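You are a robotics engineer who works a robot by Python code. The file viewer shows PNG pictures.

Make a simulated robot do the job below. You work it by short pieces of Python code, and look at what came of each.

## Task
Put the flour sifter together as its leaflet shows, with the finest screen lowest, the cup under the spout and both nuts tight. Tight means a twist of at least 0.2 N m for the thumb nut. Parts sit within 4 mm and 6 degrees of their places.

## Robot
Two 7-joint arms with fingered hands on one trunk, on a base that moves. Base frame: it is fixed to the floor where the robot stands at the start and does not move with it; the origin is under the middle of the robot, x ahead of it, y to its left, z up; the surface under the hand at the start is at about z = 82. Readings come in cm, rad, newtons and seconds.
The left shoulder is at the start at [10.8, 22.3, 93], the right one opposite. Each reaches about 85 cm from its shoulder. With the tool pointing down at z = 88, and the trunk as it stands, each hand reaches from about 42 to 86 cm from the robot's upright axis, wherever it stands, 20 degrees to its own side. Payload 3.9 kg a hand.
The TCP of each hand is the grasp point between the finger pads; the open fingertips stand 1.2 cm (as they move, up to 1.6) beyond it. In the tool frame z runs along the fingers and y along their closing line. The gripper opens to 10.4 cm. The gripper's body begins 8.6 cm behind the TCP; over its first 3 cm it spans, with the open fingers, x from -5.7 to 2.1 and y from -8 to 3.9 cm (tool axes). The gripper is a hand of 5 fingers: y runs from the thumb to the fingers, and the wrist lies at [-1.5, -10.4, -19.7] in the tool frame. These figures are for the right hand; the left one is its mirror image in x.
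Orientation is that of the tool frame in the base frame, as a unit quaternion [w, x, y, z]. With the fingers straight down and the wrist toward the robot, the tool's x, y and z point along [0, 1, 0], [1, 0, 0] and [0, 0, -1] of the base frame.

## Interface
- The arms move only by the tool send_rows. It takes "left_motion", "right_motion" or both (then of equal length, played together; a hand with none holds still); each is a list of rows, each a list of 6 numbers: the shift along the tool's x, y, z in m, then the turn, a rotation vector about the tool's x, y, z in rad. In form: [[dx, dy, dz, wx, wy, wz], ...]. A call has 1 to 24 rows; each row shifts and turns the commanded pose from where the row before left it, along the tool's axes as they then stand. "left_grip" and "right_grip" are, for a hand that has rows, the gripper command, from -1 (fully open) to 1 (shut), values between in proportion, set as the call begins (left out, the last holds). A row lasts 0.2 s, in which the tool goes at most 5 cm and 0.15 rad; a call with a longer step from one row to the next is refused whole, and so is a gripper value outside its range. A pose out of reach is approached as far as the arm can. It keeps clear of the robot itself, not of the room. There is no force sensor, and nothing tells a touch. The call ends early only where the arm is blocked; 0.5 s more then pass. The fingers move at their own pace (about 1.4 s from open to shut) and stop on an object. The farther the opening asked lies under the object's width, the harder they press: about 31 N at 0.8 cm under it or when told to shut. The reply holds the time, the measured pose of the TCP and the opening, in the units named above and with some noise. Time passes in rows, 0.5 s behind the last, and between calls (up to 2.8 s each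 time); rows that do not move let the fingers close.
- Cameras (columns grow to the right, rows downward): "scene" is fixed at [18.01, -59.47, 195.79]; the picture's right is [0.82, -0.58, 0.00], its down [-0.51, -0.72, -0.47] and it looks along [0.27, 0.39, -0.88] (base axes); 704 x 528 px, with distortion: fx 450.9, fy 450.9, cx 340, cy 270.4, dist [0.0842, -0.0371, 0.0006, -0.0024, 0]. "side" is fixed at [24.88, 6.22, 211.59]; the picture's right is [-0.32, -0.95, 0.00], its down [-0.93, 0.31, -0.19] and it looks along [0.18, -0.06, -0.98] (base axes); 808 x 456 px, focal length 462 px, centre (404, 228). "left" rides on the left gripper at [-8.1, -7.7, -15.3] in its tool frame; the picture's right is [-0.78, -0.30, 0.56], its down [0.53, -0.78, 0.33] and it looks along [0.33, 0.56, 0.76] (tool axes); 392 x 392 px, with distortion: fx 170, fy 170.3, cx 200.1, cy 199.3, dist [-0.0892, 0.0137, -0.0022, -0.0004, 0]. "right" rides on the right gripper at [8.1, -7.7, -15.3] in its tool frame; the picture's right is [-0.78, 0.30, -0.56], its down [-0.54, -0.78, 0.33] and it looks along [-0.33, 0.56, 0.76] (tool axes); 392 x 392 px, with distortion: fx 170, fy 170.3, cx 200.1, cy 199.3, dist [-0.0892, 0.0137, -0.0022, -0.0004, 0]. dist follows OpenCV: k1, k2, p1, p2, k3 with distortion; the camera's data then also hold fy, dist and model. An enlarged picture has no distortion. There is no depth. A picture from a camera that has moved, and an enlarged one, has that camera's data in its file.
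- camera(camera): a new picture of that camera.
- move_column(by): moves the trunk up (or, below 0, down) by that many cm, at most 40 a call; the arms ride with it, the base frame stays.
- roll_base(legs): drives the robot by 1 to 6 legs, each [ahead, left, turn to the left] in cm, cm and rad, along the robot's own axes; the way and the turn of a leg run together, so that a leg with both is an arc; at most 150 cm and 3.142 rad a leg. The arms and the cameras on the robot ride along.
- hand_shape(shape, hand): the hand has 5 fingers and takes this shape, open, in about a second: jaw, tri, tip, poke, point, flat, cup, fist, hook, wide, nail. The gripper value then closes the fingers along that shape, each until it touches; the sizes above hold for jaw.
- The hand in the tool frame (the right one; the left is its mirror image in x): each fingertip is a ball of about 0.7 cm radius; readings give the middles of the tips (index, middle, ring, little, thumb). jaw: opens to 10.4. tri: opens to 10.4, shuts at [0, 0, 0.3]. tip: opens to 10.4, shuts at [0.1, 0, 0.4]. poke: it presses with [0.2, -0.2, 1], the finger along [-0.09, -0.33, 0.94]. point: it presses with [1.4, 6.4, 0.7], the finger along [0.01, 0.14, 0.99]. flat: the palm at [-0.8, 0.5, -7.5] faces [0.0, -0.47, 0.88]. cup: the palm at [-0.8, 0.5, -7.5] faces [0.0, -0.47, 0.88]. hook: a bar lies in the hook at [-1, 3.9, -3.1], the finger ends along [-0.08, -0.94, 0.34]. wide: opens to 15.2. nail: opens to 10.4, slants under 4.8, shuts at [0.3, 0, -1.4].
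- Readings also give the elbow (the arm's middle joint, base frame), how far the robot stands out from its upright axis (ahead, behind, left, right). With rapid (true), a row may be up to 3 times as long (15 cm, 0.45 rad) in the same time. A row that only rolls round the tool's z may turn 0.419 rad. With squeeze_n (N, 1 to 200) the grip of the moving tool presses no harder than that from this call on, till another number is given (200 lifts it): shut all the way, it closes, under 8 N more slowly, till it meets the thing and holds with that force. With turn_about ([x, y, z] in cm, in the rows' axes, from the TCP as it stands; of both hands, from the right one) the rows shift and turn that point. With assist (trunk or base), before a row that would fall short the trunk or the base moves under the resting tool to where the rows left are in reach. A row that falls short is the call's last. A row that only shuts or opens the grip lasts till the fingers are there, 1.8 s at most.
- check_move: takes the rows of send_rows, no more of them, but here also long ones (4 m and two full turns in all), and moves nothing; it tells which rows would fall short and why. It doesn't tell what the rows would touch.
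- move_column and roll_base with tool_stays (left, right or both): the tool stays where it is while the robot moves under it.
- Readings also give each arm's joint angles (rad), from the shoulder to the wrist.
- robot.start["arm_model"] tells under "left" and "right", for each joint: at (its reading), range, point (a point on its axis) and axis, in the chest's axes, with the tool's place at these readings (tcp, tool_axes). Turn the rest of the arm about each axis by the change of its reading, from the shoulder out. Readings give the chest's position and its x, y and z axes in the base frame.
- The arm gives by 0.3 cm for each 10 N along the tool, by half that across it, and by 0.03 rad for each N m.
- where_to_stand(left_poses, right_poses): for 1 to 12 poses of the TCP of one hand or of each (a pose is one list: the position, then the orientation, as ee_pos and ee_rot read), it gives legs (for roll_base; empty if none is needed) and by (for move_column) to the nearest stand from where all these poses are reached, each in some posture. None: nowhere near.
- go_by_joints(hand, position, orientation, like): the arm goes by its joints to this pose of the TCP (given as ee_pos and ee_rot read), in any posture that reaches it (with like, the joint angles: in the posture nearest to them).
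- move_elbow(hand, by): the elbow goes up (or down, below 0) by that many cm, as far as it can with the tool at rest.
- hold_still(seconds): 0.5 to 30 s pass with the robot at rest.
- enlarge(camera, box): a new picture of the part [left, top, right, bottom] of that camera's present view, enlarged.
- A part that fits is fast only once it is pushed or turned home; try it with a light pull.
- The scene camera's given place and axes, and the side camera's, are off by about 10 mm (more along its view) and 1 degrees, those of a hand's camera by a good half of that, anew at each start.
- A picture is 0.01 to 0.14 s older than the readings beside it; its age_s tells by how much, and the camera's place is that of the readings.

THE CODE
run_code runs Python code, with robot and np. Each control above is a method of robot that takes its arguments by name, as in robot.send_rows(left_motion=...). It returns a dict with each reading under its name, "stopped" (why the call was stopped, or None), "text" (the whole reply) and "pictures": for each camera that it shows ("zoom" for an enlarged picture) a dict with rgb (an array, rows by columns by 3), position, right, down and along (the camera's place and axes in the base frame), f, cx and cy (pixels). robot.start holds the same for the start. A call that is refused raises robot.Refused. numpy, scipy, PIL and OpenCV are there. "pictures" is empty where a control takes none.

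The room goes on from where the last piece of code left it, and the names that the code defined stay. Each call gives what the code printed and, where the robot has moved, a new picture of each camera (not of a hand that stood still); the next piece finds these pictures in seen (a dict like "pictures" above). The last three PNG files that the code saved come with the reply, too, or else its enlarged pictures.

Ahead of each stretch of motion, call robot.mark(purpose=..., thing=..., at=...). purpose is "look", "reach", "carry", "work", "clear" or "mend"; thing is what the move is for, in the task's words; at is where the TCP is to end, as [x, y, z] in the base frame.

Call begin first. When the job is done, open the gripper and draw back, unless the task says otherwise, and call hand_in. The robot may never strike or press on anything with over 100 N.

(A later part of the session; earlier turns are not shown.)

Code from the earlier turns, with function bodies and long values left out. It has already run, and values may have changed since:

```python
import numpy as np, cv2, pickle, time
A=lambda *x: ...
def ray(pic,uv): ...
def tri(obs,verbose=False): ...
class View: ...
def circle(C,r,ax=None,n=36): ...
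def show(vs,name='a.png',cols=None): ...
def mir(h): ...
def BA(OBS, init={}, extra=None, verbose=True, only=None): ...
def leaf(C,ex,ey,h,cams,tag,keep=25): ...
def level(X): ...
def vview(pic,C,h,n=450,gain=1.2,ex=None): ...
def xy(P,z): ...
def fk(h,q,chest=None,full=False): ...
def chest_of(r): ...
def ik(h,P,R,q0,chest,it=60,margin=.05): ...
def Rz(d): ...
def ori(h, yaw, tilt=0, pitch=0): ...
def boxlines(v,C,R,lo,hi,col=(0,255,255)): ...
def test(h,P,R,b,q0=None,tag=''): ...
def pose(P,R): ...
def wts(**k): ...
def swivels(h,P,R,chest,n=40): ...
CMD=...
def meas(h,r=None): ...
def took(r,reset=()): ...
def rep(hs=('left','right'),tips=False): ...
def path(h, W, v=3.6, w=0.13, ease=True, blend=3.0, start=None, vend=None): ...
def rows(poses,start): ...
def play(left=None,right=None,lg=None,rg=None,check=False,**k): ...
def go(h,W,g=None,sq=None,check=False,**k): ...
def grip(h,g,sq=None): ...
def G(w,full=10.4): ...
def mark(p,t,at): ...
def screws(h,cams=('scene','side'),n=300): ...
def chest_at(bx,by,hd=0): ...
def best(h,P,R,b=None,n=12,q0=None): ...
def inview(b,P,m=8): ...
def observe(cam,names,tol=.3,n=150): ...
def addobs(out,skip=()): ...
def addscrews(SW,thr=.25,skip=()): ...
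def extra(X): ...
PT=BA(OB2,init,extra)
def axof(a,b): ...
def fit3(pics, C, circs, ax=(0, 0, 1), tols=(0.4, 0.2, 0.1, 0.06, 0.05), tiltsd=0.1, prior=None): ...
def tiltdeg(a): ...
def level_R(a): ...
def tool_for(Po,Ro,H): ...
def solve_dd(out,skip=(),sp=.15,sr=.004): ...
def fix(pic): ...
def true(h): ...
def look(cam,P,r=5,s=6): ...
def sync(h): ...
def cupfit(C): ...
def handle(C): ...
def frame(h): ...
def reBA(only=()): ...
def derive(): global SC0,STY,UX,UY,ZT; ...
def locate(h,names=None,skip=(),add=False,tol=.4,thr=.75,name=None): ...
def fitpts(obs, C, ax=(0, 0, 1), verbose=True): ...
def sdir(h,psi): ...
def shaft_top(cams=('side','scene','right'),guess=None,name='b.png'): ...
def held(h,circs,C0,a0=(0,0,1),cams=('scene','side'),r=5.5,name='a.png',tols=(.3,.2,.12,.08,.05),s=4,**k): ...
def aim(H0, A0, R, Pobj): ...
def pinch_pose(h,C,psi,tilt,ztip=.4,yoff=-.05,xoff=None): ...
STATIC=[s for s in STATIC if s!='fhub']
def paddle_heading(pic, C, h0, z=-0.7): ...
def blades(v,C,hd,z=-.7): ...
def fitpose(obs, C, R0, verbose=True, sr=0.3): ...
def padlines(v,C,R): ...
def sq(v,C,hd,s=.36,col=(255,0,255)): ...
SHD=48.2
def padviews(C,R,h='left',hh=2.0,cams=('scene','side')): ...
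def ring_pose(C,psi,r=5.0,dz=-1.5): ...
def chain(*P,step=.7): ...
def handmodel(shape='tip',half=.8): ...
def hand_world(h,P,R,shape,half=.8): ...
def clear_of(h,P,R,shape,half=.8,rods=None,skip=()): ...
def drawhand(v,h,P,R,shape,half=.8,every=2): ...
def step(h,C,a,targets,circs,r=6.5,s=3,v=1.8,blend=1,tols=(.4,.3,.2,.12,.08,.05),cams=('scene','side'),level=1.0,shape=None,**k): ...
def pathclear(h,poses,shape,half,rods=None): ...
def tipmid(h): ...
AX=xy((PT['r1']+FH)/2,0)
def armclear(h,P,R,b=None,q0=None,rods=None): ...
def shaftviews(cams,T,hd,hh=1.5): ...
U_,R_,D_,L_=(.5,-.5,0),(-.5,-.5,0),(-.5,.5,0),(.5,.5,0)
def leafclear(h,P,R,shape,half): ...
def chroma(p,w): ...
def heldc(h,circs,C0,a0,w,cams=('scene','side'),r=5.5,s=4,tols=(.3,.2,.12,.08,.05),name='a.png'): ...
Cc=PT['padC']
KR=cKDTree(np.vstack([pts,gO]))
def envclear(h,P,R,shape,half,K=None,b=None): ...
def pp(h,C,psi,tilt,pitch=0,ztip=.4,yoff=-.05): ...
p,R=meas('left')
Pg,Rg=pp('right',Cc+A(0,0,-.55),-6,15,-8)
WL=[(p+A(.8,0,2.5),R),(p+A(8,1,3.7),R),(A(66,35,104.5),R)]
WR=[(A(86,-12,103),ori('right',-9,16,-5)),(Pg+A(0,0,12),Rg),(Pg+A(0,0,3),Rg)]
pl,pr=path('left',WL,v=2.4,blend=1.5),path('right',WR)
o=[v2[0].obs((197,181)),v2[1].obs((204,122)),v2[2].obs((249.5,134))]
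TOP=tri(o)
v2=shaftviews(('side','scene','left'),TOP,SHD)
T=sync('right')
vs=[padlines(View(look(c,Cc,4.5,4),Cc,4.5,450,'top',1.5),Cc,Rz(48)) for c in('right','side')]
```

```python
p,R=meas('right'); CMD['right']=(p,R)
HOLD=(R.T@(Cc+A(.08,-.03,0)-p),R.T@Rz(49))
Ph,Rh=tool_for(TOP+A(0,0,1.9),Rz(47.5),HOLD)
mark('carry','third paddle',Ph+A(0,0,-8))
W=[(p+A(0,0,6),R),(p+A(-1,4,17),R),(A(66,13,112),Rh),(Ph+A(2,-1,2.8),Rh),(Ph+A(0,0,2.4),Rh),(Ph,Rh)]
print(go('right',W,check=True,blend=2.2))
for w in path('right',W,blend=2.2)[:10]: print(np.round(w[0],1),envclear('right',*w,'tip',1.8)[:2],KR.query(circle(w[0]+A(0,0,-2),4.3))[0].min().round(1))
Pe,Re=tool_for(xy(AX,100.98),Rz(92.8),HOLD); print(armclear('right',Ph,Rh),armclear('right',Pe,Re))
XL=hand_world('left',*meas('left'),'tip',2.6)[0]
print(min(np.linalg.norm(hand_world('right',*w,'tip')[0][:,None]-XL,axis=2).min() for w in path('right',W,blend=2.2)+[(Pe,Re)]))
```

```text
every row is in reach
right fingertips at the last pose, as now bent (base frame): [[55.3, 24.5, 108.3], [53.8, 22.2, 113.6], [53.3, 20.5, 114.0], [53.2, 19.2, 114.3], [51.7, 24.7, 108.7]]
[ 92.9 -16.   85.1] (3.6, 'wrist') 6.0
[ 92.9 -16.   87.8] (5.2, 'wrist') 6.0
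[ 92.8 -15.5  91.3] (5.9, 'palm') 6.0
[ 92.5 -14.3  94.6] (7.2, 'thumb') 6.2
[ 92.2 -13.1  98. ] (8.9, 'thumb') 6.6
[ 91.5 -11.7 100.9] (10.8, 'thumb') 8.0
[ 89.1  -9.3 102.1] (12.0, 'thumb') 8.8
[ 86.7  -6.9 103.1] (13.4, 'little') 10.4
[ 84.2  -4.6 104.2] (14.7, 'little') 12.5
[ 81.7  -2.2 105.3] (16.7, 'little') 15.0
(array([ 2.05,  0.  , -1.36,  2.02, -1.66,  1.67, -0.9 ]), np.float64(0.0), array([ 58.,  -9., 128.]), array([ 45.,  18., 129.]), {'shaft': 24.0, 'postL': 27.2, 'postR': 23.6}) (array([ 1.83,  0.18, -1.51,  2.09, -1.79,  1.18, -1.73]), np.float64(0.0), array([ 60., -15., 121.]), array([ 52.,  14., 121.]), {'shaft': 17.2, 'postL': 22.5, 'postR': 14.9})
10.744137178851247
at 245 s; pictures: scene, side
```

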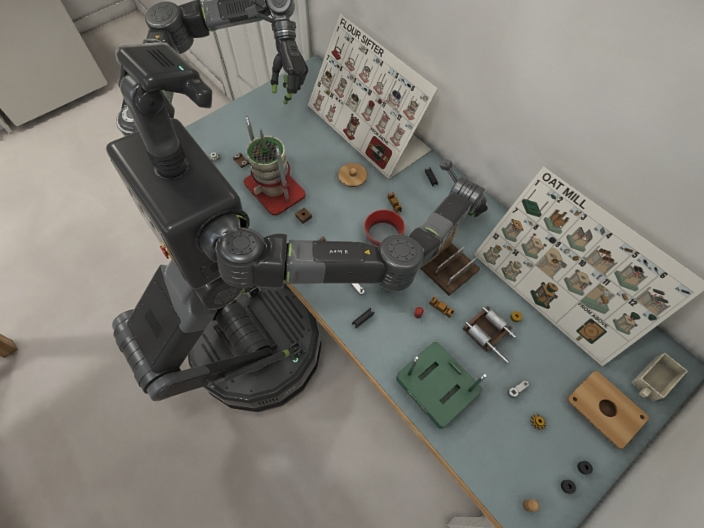

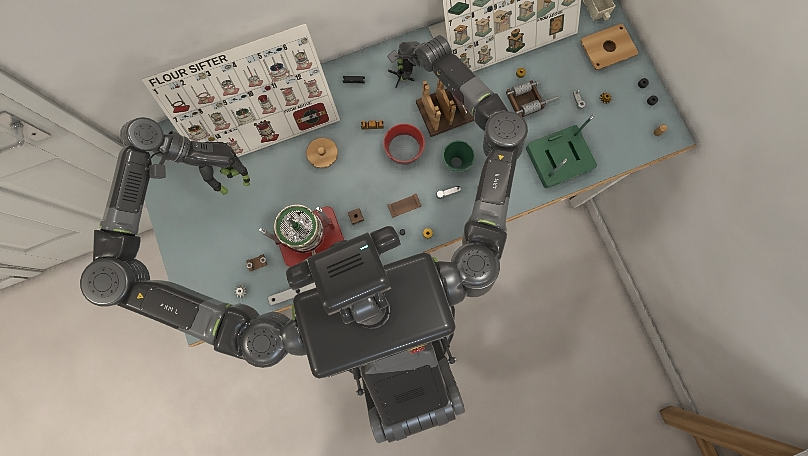

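```python
go('right',[(p+A(0,0,6),R),(p+A(-1,5,18),R)],blend=2.2)
took(robot.roll_base(legs=[[-9.5,0,0]],tool_stays='left'),('left','right')); rep(tips=True)
W=[(A(64,14,112),Rh),(Ph+A(2,-1,2.8),Rh),(Ph+A(0,0,2.4),Rh),(Ph,Rh)]
print(go('right',W,check=True,blend=2.2))
go('right',W,blend=2.2); rep(['right'],True)
locate('right'); locate('left'); p,R=true('right')
C=p+R@HOLD[0]; Rp=R@HOLD[1]; print(C,C-TOP)
vs,vs2=padviews(C,Rp,'right',cams=('left','scene','side'))
```

```text
left [ 66.11  34.97 104.42] err [0. 0. 0.] [0. 0. 0.] w 3.73 q [ 1.78  0.63 -1.6   0.88  2.42 -1.83 -0.94] elbow [ 46.  52. 117.]
  tips [[-0.05, 2.59, 0.36], [0.75, -0.29, -4.68], [2.45, -0.79, -5.51], [3.55, -0.85, -6.24], [-0.05, -2.7, 0.34]]
right [ 82.4  -10.93 101.68] err [0. 0. 0.] [0. 0. 0.] w 2.21 q [ 1.79  0.65 -1.58  1.12 -1.58  1.13 -2.48] elbow [ 46. -29. 118.]
  tips [[-0.01, 1.68, 0.41], [-0.75, -0.19, -5.89], [-2.48, -0.53, -6.58], [-3.74, -0.51, -7.1], [0.04, -1.97, 0.33]]
t 249.4 base [16.03, 11.45, -0.0] chest [15.39, 11.43, 114.03]
every row is in reach
right fingertips at the last pose, as now bent (base frame): [[55.2, 24.4, 108.5], [54.0, 22.0, 114.5], [53.5, 20.2, 114.8], [53.4, 18.9, 114.9], [51.8, 24.7, 109.0]]
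right [ 53.74  24.35 109.1 ] err [-0.04  0.09  0.09] [-2.6  1.6  5.1] w 2.2 q [ 2.13  0.09 -1.54  1.82 -1.64  1.45 -1.17] elbow [ 48. -12. 130.]
  tips [[0.19, 1.52, 0.32], [-0.75, -0.19, -5.89], [-2.48, -0.53, -6.58], [-3.74, -0.51, -7.1], [0.04, -1.97, 0.33]]
t 253.8 base [16.05, 11.45, -0.0] chest [15.48, 11.73, 114.14]
right dd [ 0.02  0.05 -0.03] [ 0.7  1.5 -0.9] tcp off [-0.01  0.06 -0.04] {'postL': 0.0, 'barR': 0.0, 'washL': 0.01, 'washR': 0.01, 'nut1': 0.0}
left dd [ 0.01 -0.   -0.07] [-2.8  3.4  0.9] tcp off [-0.05 -0.05 -0.05] {'postL': 0.01, 'barL': 0.01, 'barM': 0.0, 'barR': 0.03, 'washL': 0.01, 'washR': 0.01}
[ 53.589  24.71  109.12 ] [-0.053  0.145  1.955]
at 254 s; pictures: scene, right, side, a.png
```

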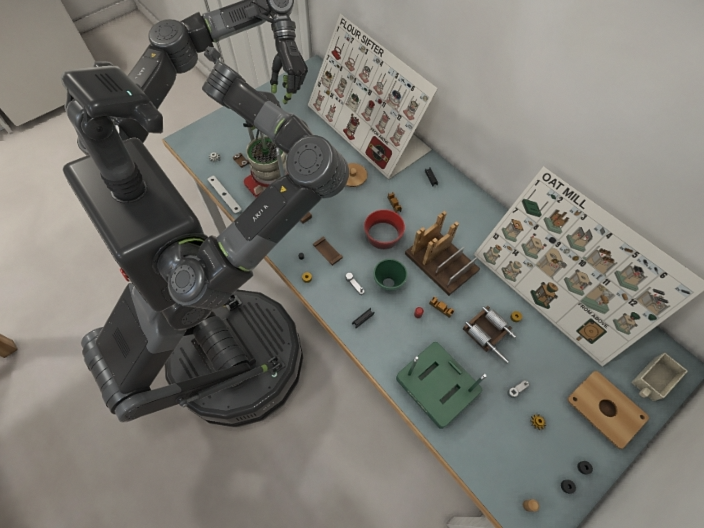

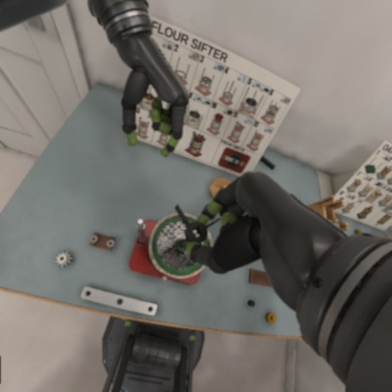

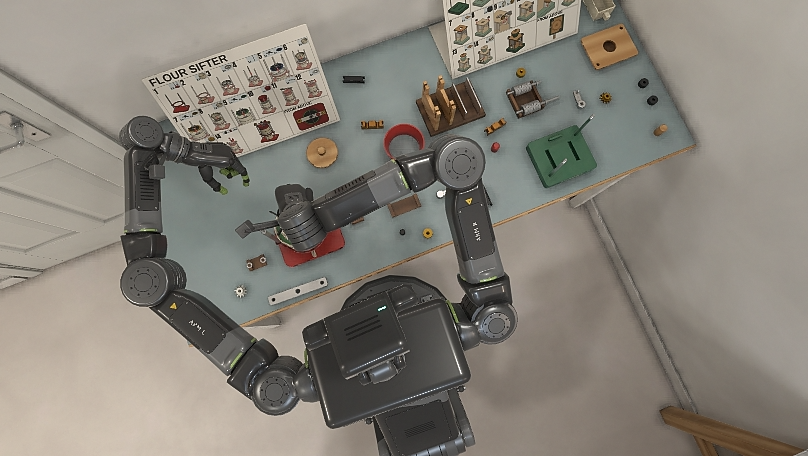

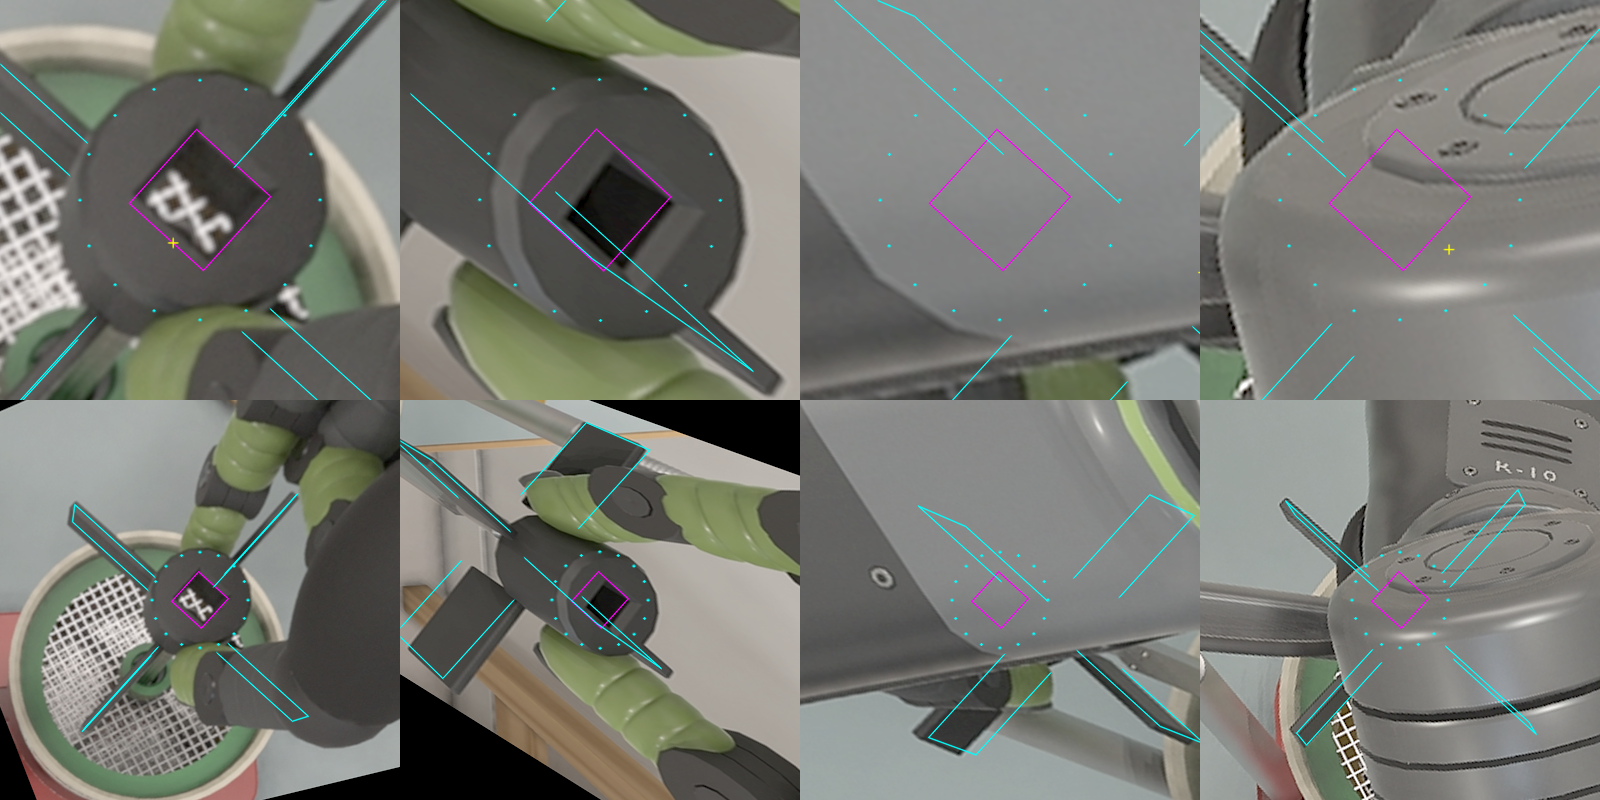

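```python
ob=[(vs[0],(196,120),U_),(vs[0],(272,192),R_),(vs[0],(206,263),D_),(vs[0],(134,198),L_),
(vs[1],(229,146),U_),(vs[1],(305,213),R_),(vs[1],(237,284),D_),(vs[1],(164,217),L_),
(vs2[1],(59,294),(0,4.15,-1)),(vs2[1],(8,248),(0,4.15,-2.2)),(vs2[1],(247,47),(0,-4.15,-1)),(vs2[1],(185,21),(0,-4.15,-2.2)),(vs2[1],(271,273),(-4.15,0,-1)),
(vs2[0],(77,104),(4.15,0,-1)),(vs2[0],(84,330),(0,4.15,-1)),(vs2[2],(116,333),(0,4.15,-1)),(vs2[2],(160,355),(0,4.15,-2.2)),(vs2[3],(84,101),(4.15,0,-1)),(vs2[3],(94,334),(0,4.15,-1))]
C,Rp=fitpose(ob,C,Rp)
v2=shaftviews(('left','right','scene'),TOP,SHD); show(v2,'b.png')
vs,vs2=padviews(C,Rp,'right',cams=('left','side')); print(C-1.3*Rp[:,2]-TOP)
```

```text
pose [ 53.606  24.699 109.307] tilt [ 1.59 -1.74] heading 48.5 res [0.05 0.05 0.04 0.01 0.08 0.09 0.06 0.07 0.03 0.01 0.08 0.06 0.01 0.1  0.11 0.03 0.07 0.06 0.07]
[-0.072  0.173  0.843]
at 254 s; pictures: b.png, a.png
```

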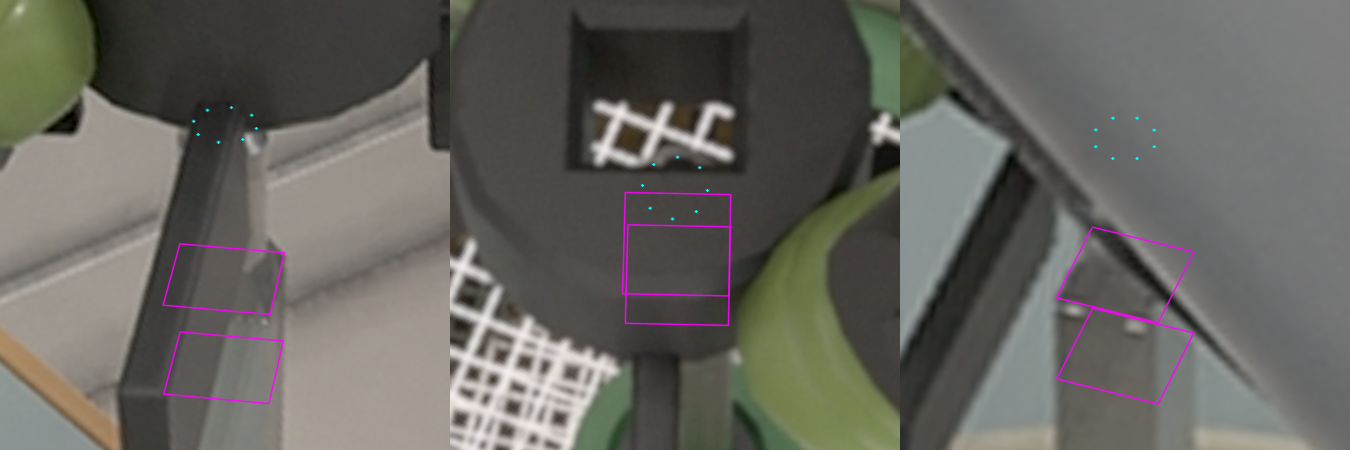

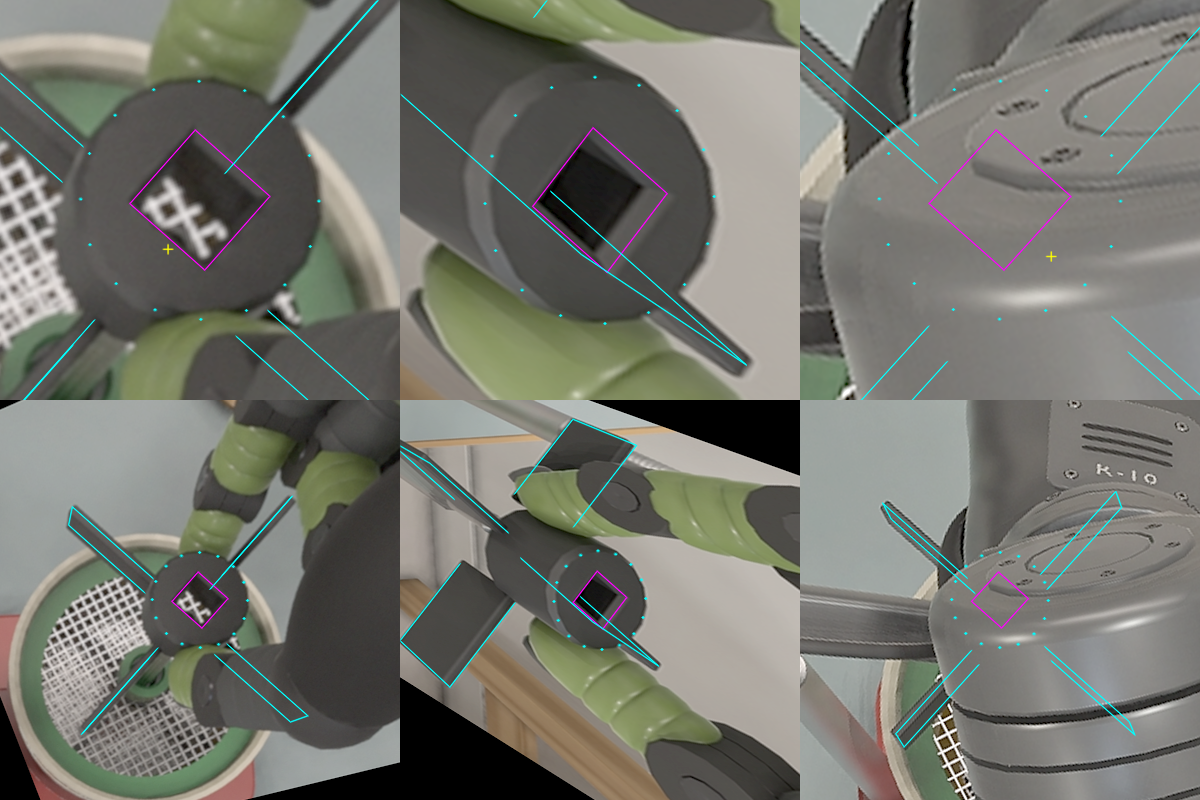

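```python
p,R=true('right'); HOLD=(R.T@(C-p),R.T@Rp); T=sync('right')
Ro=Rz(47.5)
W=[T(*tool_for(TOP+A(0,0,z),Ro,HOLD)) for z in(1.55,-2.0)]
go('right',W,v=.55,blend=.2); rep(['right'],True)
locate('right'); locate('left'); p,R=true('right'); C=p+R@HOLD[0]; Rp=R@HOLD[1]; print(C,C-TOP)
vs,vs2=padviews(C,Rp,'right',cams=('left','scene'))
```

```text
right [ 53.72  24.23 104.88] err [-0.06  0.02 -0.09] [ 0.7  1.8 -2.7] w 2.2 q [ 2.09  0.06 -1.61  1.87 -1.73  1.44 -1.09] elbow [ 49. -11. 128.]
  tips [[0.19, 1.52, 0.32], [-0.75, -0.19, -5.89], [-2.48, -0.53, -6.58], [-3.74, -0.51, -7.1], [0.04, -1.97, 0.33]]
t 256.0 base [16.05, 11.45, -0.0] chest [15.48, 11.74, 114.14]
right dd [-0.03 -0.08  0.07] [-0.6  1.9 -0.7] tcp off [-0.07 -0.1   0.06] {'postL': 0.0, 'barR': 0.0, 'washL': 0.01, 'washR': 0.01, 'nut1': 0.01}
left dd [ 0.02  0.02 -0.06] [-3.7  3.4  0.6] tcp off [-0.03 -0.04 -0.03] {'postL': 0.01, 'barL': 0.01, 'barM': 0.0, 'barR': 0.02, 'washL': 0.01, 'washR': 0.01, 'hopper': 0.0}
[ 53.526  24.434 105.17 ] [-0.115 -0.131 -1.994]
at 256 s; pictures: scene, right, side, a.png
```

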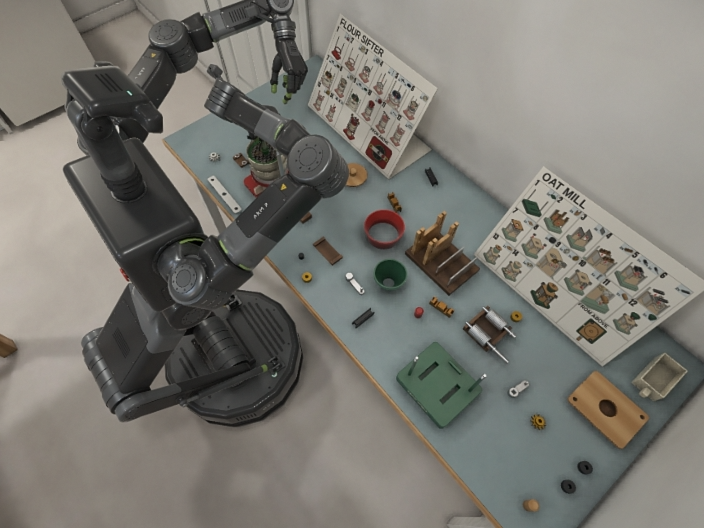

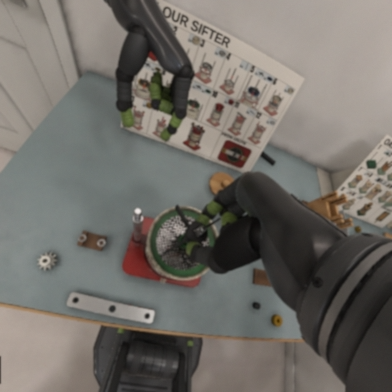

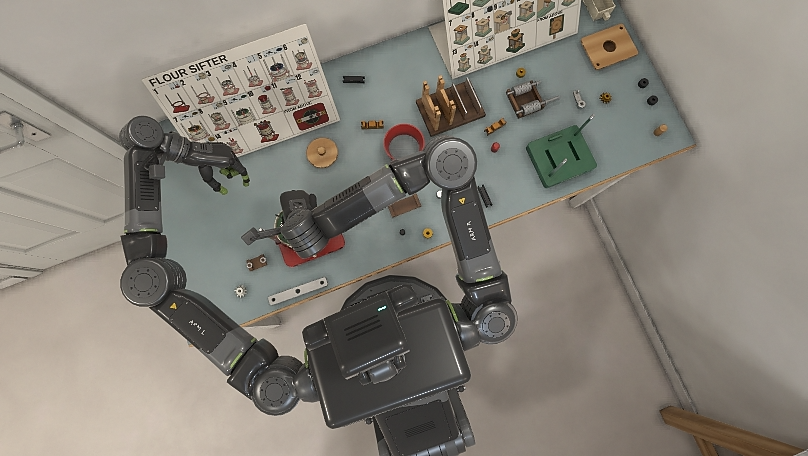

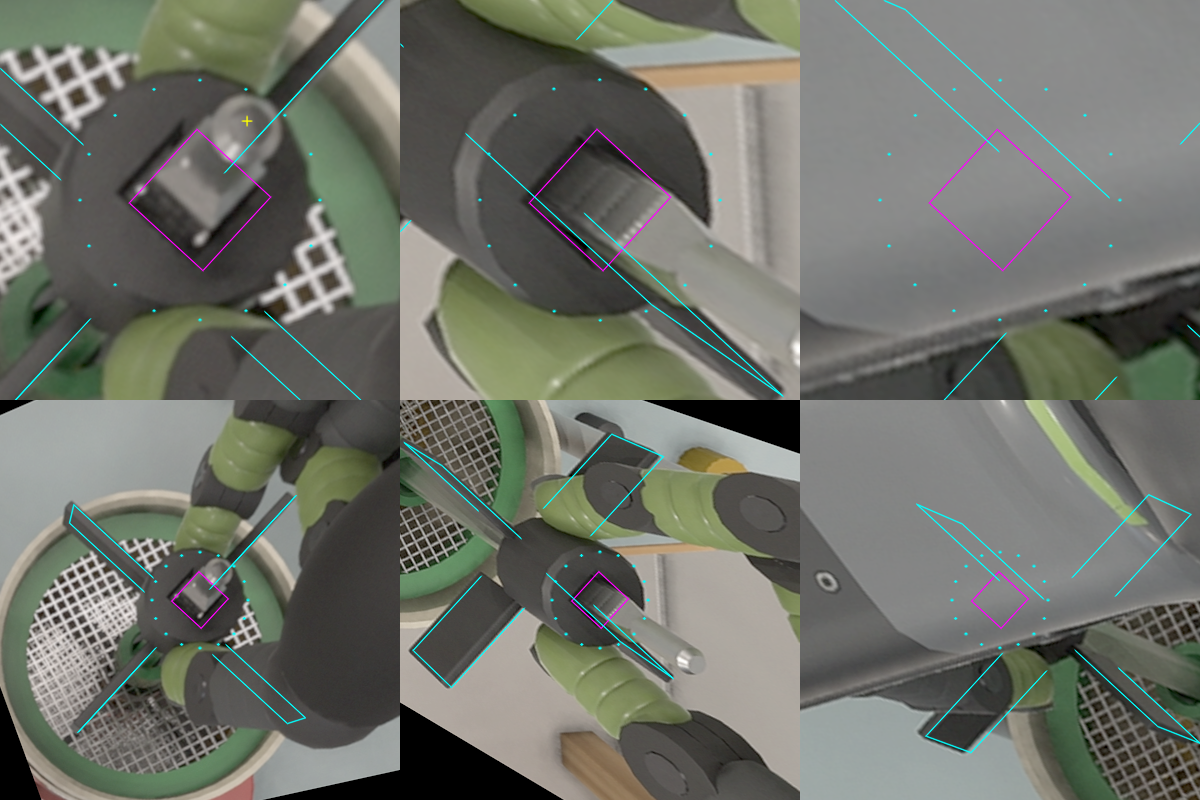

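```python
HOLD=(R.T@(C+A(.09,.1,0)-p),HOLD[1]); T=sync('right')
Wt=[]
for u in np.linspace(0,1,7)[1:]:
    z=105.17+(101.7-105.17)*u; Wt.append(tool_for(xy(TOP*(1-u)+A(53.57,24.4,0)*u,z),Rz(47.5+(95-47.5)*u),HOLD))
Wt.append(tool_for(A(53.57,24.4,100.98),Rz(95),HOLD))
for w in Wt: print(clear_of('right',*w,'tip',1.8))
print(go('right',[T(*w) for w in Wt],check=True,v=.8,w=.1,blend=.2))
go('right',[T(*w) for w in Wt],v=.8,w=.1,blend=.2); rep(['right'],True)
locate('right'); locate('left'); p,R=true('right'); C=p+R@HOLD[0]; Rp=R@HOLD[1]; print(C)
vs,vs2=padviews(C,Rp,'right',cams=('left','side'))
```

```text
{'shaft': (0.6, 'index'), 'postL': (6.0, 'thumb'), 'postR': (1.2, 'little')}
{'shaft': (0.6, 'index'), 'postL': (5.9, 'index'), 'postR': (1.1, 'little')}
{'shaft': (0.6, 'index'), 'postL': (5.6, 'index'), 'postR': (1.2, 'little')}
{'shaft': (0.6, 'index'), 'postL': (5.4, 'index'), 'postR': (1.7, 'little')}
{'shaft': (0.5, 'index'), 'postL': (5.1, 'index'), 'postR': (2.3, 'little')}
{'shaft': (0.5, 'index'), 'postL': (4.7, 'index'), 'postR': (2.2, 'thumb')}
{'shaft': (0.5, 'index'), 'postL': (4.6, 'index'), 'postR': (1.9, 'thumb')}
every row is in reach
right fingertips at the last pose, as now bent (base frame): [[55.0, 25.4, 100.2], [55.7, 22.9, 106.3], [56.7, 21.3, 106.6], [57.5, 20.4, 106.8], [52.4, 23.1, 100.6]]
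right [ 54.15  24.23 100.62] err [ 0.19 -0.02 -0.07] [ 0.2 -4.9 -3.4] w 2.19 q [ 1.87  0.23 -1.59  1.85 -1.7   1.05 -2.06] elbow [ 51. -16. 121.]
  tips [[0.19, 1.52, 0.32], [-0.75, -0.19, -5.89], [-2.48, -0.53, -6.58], [-3.74, -0.51, -7.1], [0.04, -1.97, 0.33]]
t 258.7 base [16.05, 11.45, -0.0] chest [15.49, 11.7, 114.14]
right dd [-0.14 -0.02 -0.08] [-1.4  0.7 -0.8] tcp off [-0.15 -0.05 -0.09] {'postR': 0.0, 'barL': 0.01, 'barR': 0.01, 'washL': 0.01, 'washR': 0.01}
left dd [ 0.02  0.01 -0.04] [-3.4  3.4  0.7] tcp off [-0.03 -0.05 -0.01] {'postL': 0.01, 'barL': 0.01, 'barM': 0.01, 'barR': 0.01, 'washL': 0.01, 'washR': 0.01, 'hopper': 0.01}
[ 53.678  24.426 100.762]
at 259 s; pictures: scene, right, side, a.png
```

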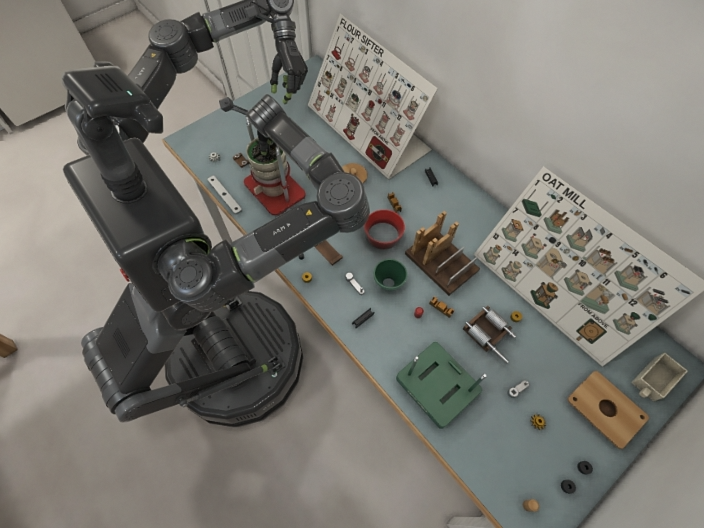

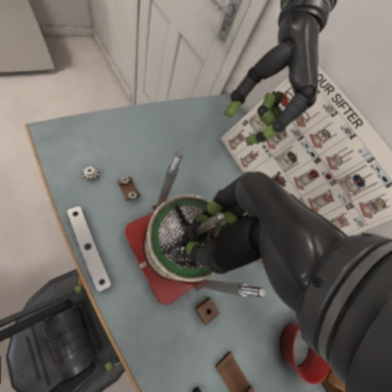

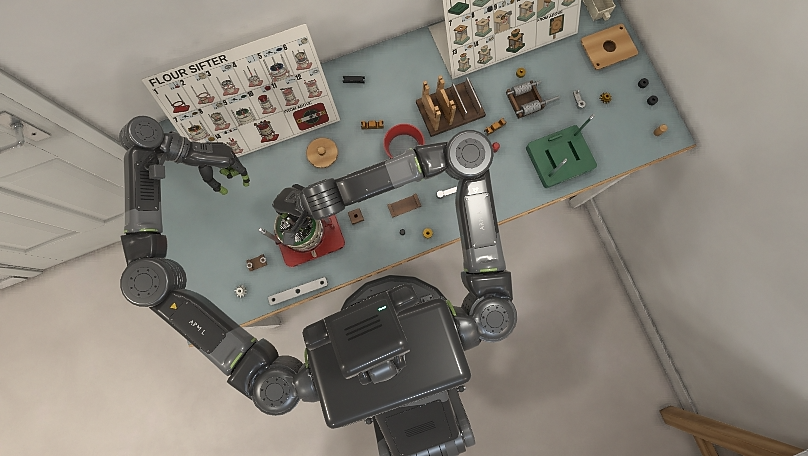

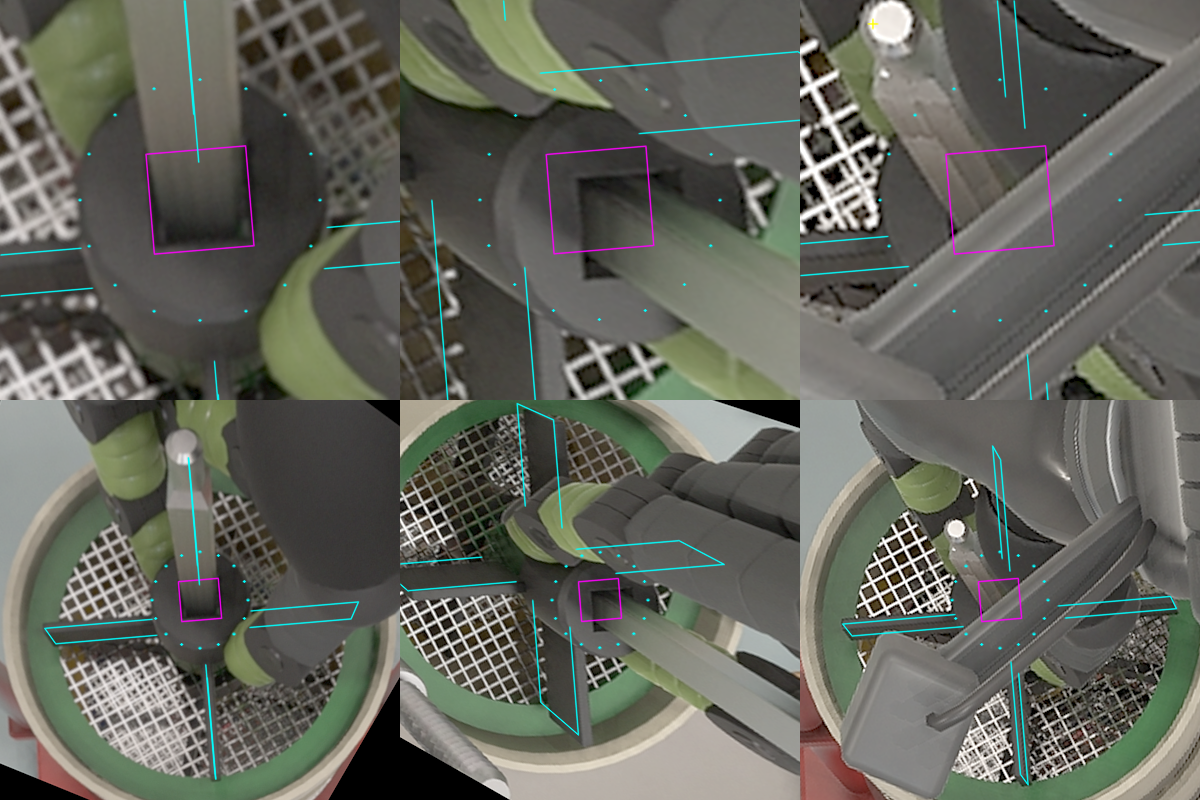

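```python
Ch=PT['hopper']; print(Ch)
vs=[View(look(c,Ch,8,6 if c=='scene' else 4),Ch+A(0,0,-2),7.5,600,'cam',1.3) for c in('scene','left')]
for v in vs:
    v.circ(Ch,5.775); v.circ(Ch+A(0,0,-5.1),4.87,(255,255,0)); v.circ(Ch+A(0,0,-5.1),4.5,(255,255,0))
show(vs,'a.png')
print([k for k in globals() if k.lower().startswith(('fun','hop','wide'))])
```

```text
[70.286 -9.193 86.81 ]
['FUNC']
at 259 s; pictures: a.png
```

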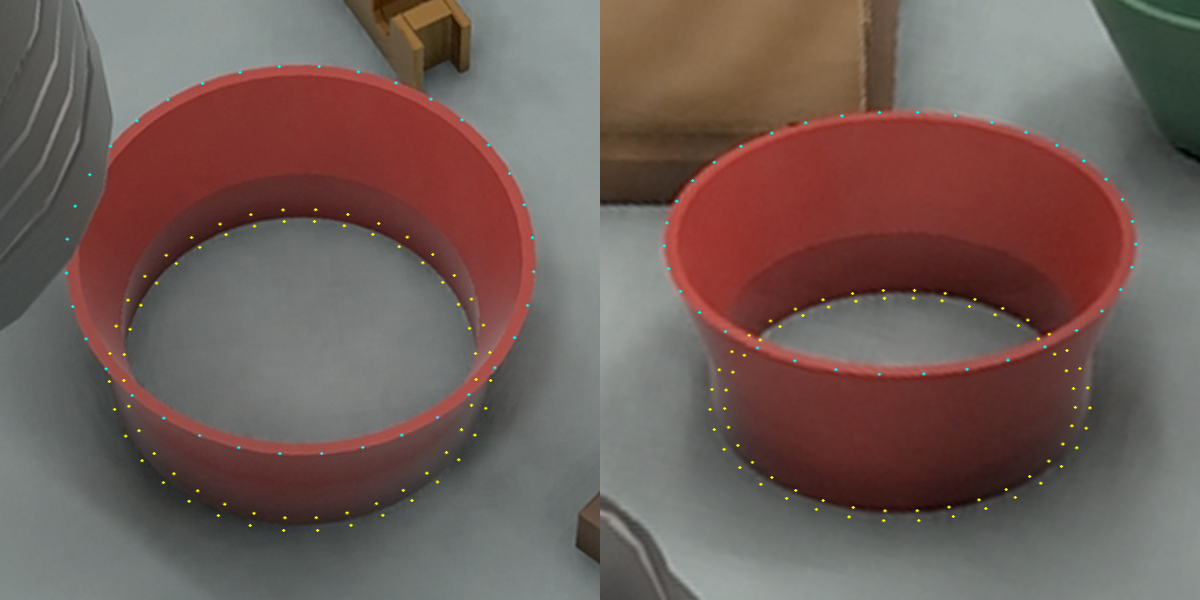

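```python
p,R=meas('right'); CMD['right']=(p,R)
Rg=ori('right',25,0); Pg=Ch+A(0,0,-.9)-Rg@A(-.3,0,0)
W=[(p+A(.3,-.35,2.5),R),(p+A(1.2,-1.2,8.3),R),(A(62,14,109),R),(Pg+A(-1,3,13),Rg),(Pg+A(0,0,6),Rg)]
print(go('right',W,check=True,blend=1.5))
for w in path('right',W,v=3,blend=1.5)[:7]: print(np.round(w[0],1),clear_of('right',*w,'tip',2.6))
print(envclear('right',Pg,Rg,'jaw',8.3))
```

```text
every row is in reach
right fingertips at the last pose, as now bent (base frame): [[71.4, -8.1, 91.6], [70.2, -9.7, 97.9], [70.6, -11.4, 98.6], [71.1, -12.5, 99.1], [68.3, -9.6, 91.7]]
[ 54.3  24.1 101.6] {'shaft': (1.2, 'middle'), 'postL': (4.9, 'index'), 'postR': (2.0, 'thumb')}
[ 54.6  23.8 103.8] {'shaft': (1.5, 'thumb'), 'postL': (5.3, 'index'), 'postR': (2.3, 'thumb')}
[ 55.   23.3 106.8] {'shaft': (1.8, 'thumb'), 'postL': (5.9, 'index'), 'postR': (2.8, 'thumb')}
[ 55.9  22.3 108.9] {'shaft': (3.1, 'index'), 'postL': (7.4, 'index'), 'postR': (2.8, 'thumb')}
[ 57.7  19.9 108.9] {'shaft': (5.5, 'index'), 'postL': (10.4, 'index'), 'postR': (2.0, 'thumb')}
[ 59.4  17.5 109. ] {'shaft': (8.2, 'index'), 'postL': (13.4, 'index'), 'postR': (3.2, 'thumb')}
[ 61.2  15.  109. ] {'shaft': (11.1, 'index'), 'postL': (16.4, 'index'), 'postR': (5.7, 'thumb')}
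(4.7, 'palm', array([ 1.66,  0.91, -1.86,  1.77, -1.99,  0.73, -2.51]), np.float64(0.0))
at 259 s; pictures: scene, side
```

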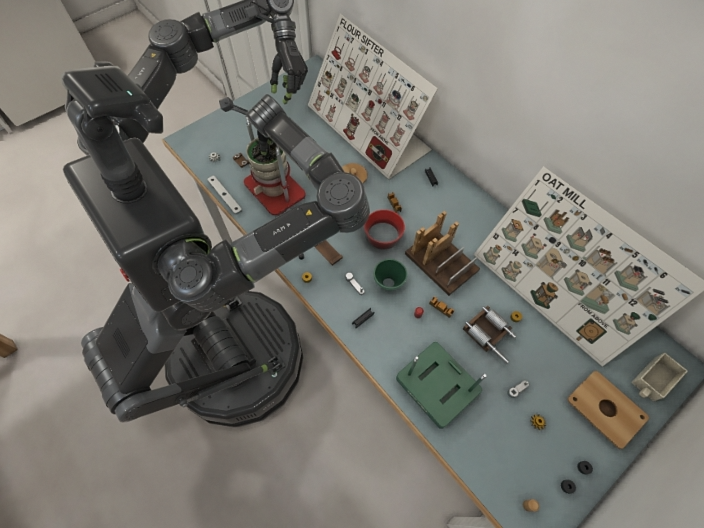

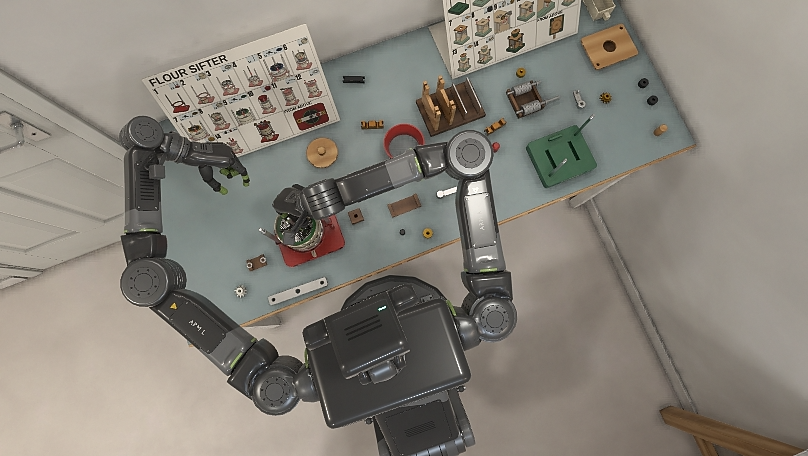

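```python
W=[(p+A(.3,-.35,2.5),R),(p+A(1.2,-1.0,9),R),(A(62,14,109.5),R),(Pg+A(-1,3,13),Rg),(Pg+A(0,0,5),Rg)]
mark('clear','third paddle',W[1][0])
grip('right',G(3.8))
mark('reach','hopper',Pg)
go('right',W,v=3.2,blend=1.5)
took(robot.hand_shape(shape='wide',hand='right'),('right',)); rep(['right'],True)
locate('right',['hopper','nut1','cap','knob']); print(true('right')[0]-Pg)
locate('left')
Cp=A(53.57,24.42,100.98); vs,vs2=padviews(Cp,Rz(93),'left')
```

```text
right [70.15 -8.8  91.  ] err [0. 0. 0.] [0. 0. 0.] w 14.73 q [ 1.66  0.94 -1.69  1.8  -1.9   0.89 -2.6 ] elbow [ 40. -36. 114.]
  tips [[0.65, 8.15, -1.33], [-1.12, 7.63, -0.99], [-2.89, 7.7, -1.27], [-4.7, 6.81, -2.8], [-0.21, -8.24, -1.27]]
t 266.1 base [16.05, 11.45, -0.0] chest [15.3, 11.52, 113.88]
right dd [-0.04 -0.04 -0.01] [-0.6  0.7 -0.5] tcp off [-0.05 -0.06 -0.02] {'hopper': 0.0}
[-0.062  0.066  5.073]
left dd [ 0.13 -0.07 -0.  ] [-2.3  2.9 -0.7] tcp off [ 0.07 -0.11  0.02] {'postL': 0.01, 'barL': 0.01, 'barM': 0.02, 'barR': 0.01, 'washL': 0.01, 'washR': 0.01}
at 266 s; pictures: scene, right, side, a.png
```

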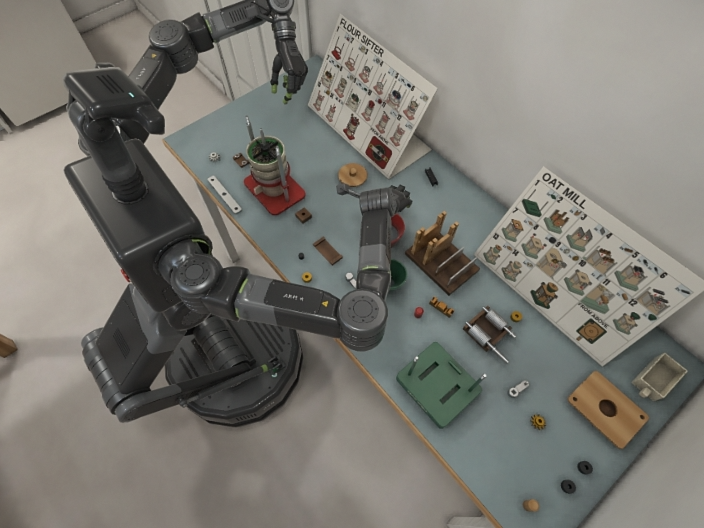

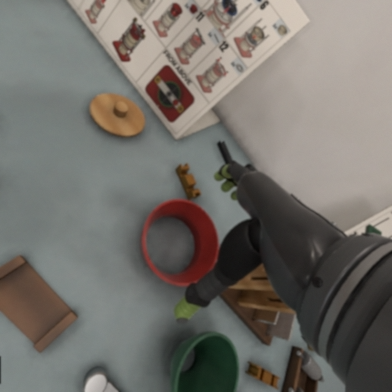

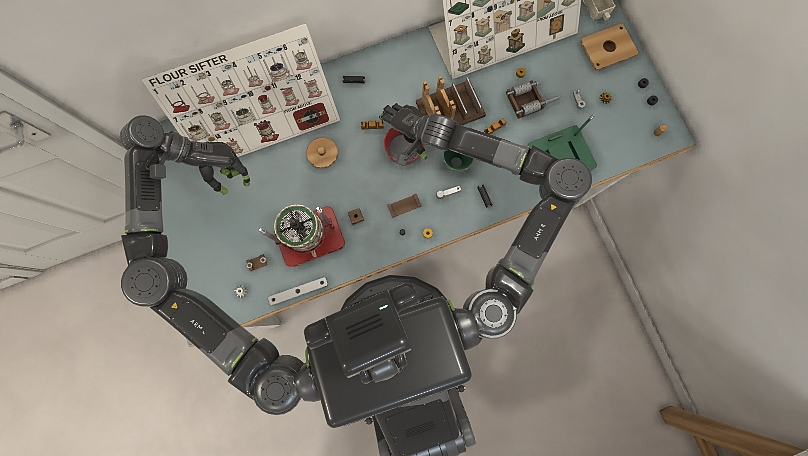

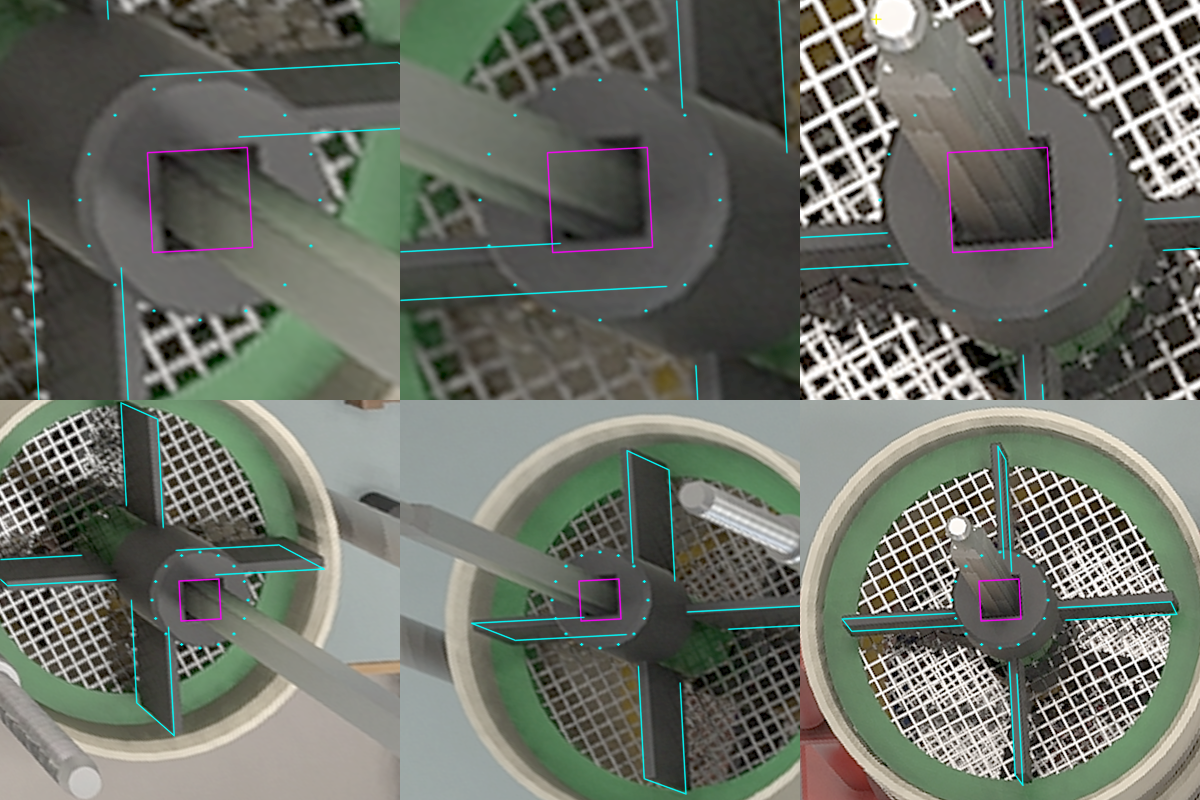

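```python
T=sync('right')
go('right',[T(Pg,Rg)],v=1.6,g=G(13.8,15.2)); rep(['right'],True)
grip('right',1,12); rep(['right'],True)
STATIC.remove('hopper')
HOP=[(0,5.775),(0,5.47),(-4.9,4.55,'far')]
C,a=held('right',HOP,Ch,cams=('left','side'),r=7,s=3,tols=(.5,.3,.2,.12,.08,.05),tiltsd=.3)
```

```text
right [70.13 -9.04 85.95] err [-0.08 -0.17  0.02] [-0.6  0.7 -2.1] w 13.93 q [ 1.56  0.93 -1.71  1.78 -2.02  0.81 -2.54] elbow [ 40. -36. 112.]
  tips [[0.58, 7.66, -0.88], [-1.07, 7.57, -0.86], [-2.8, 7.7, -1.04], [-4.36, 7.21, -3.22], [-0.03, -7.73, -0.85]]
t 267.9 base [16.05, 11.45, -0.0] chest [15.29, 11.52, 113.88]
right [70.14 -9.04 85.97] err [-0.07 -0.17  0.04] [-0.6  0.7 -2.1] w 11.19 q [ 1.56  0.93 -1.71  1.78 -2.02  0.81 -2.54] elbow [ 40. -36. 112.]
  tips [[0.59, 6.39, -0.04], [-0.99, 5.63, 0.49], [-2.72, 5.37, -0.02], [-4.33, 5.55, -1.76], [0.05, -7.02, -0.4]]
t 269.4 base [16.05, 11.45, -0.0] chest [15.31, 11.53, 113.88]
held [70.305 -9.263 86.708] [-0.22 -0.1 ] [0.49, 0.4, 0.36, 0.59, 0.53, 0.27, 0.28, 0.3, 0.19] in tool [-0.272  0.056 -0.738]
at 269 s; pictures: scene, right, side, a.png
```

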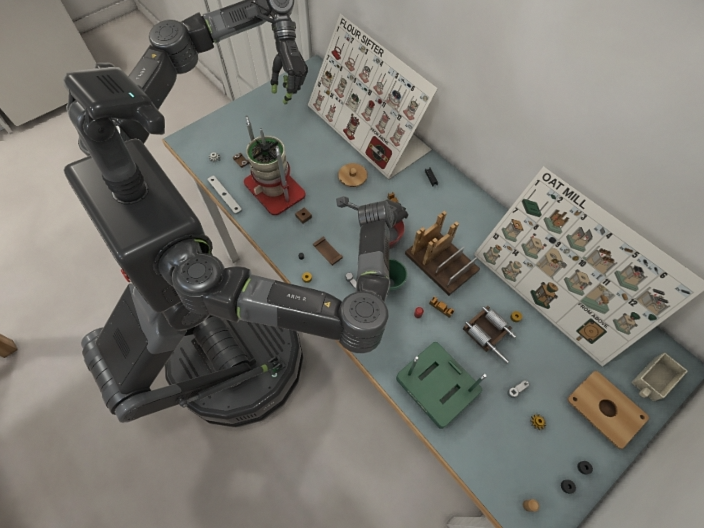

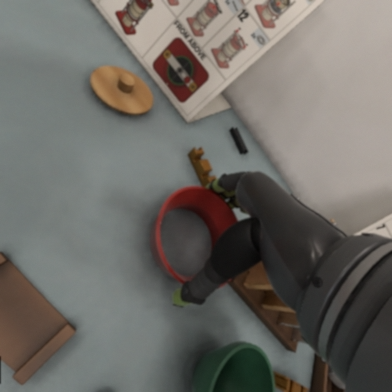

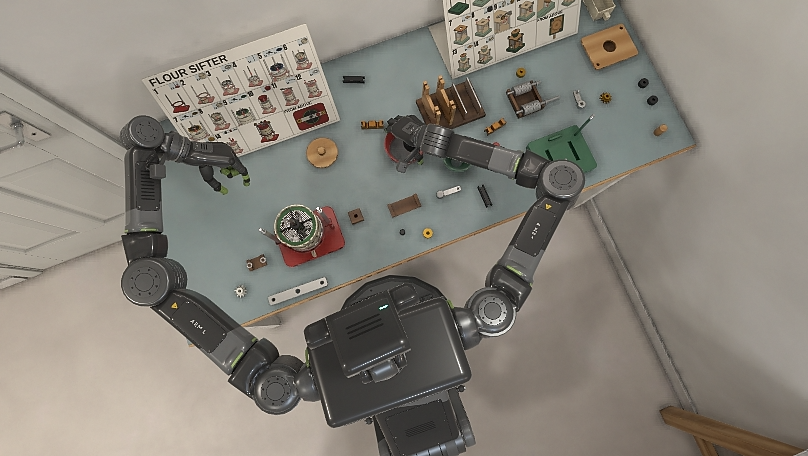

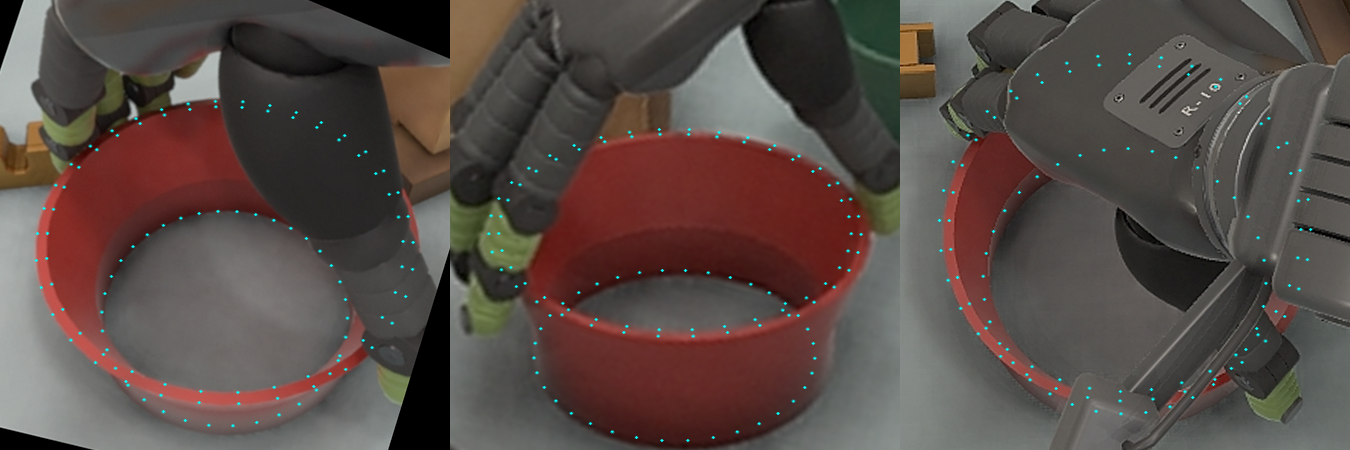

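```python
p,R=meas('right'); CMD['right']=(p,R); H0=R.T@(C-p)
Ph=xy(AX,113.6)-R@H0
mark('carry','hopper',Ph+A(0,0,-10))
go('right',[(p+A(0,0,5),R)],v=2); rep(['right'],True)
p,R=meas('right')
C,a=held('right',HOP,p+R@H0,cams=('left','side'),r=7,s=3,tols=(.5,.3,.2,.12,.08,.05),tiltsd=.3)
```

```text
right [70.06 -8.96 90.76] err [-0.08  0.08 -0.21] [0. 0. 0.] w 11.08 q [ 1.66  0.94 -1.69  1.81 -1.92  0.89 -2.58] elbow [ 40. -37. 114.]
  tips [[0.6, 6.26, -0.01], [-1.13, 5.71, 0.44], [-2.62, 5.34, 0.02], [-4.31, 5.4, -1.82], [0.15, -6.43, -0.12]]
t 271.1 base [16.05, 11.45, -0.0] chest [15.46, 11.43, 114.09]
held [70.213 -9.13  91.409] [-2.15  0.06] [0.29, 0.2, 0.51, 0.77, 0.67, 0.22, 0.47, 0.39, 0.14] in tool [-0.219  0.067 -0.649]
at 271 s; pictures: scene, right, side, a.png
```

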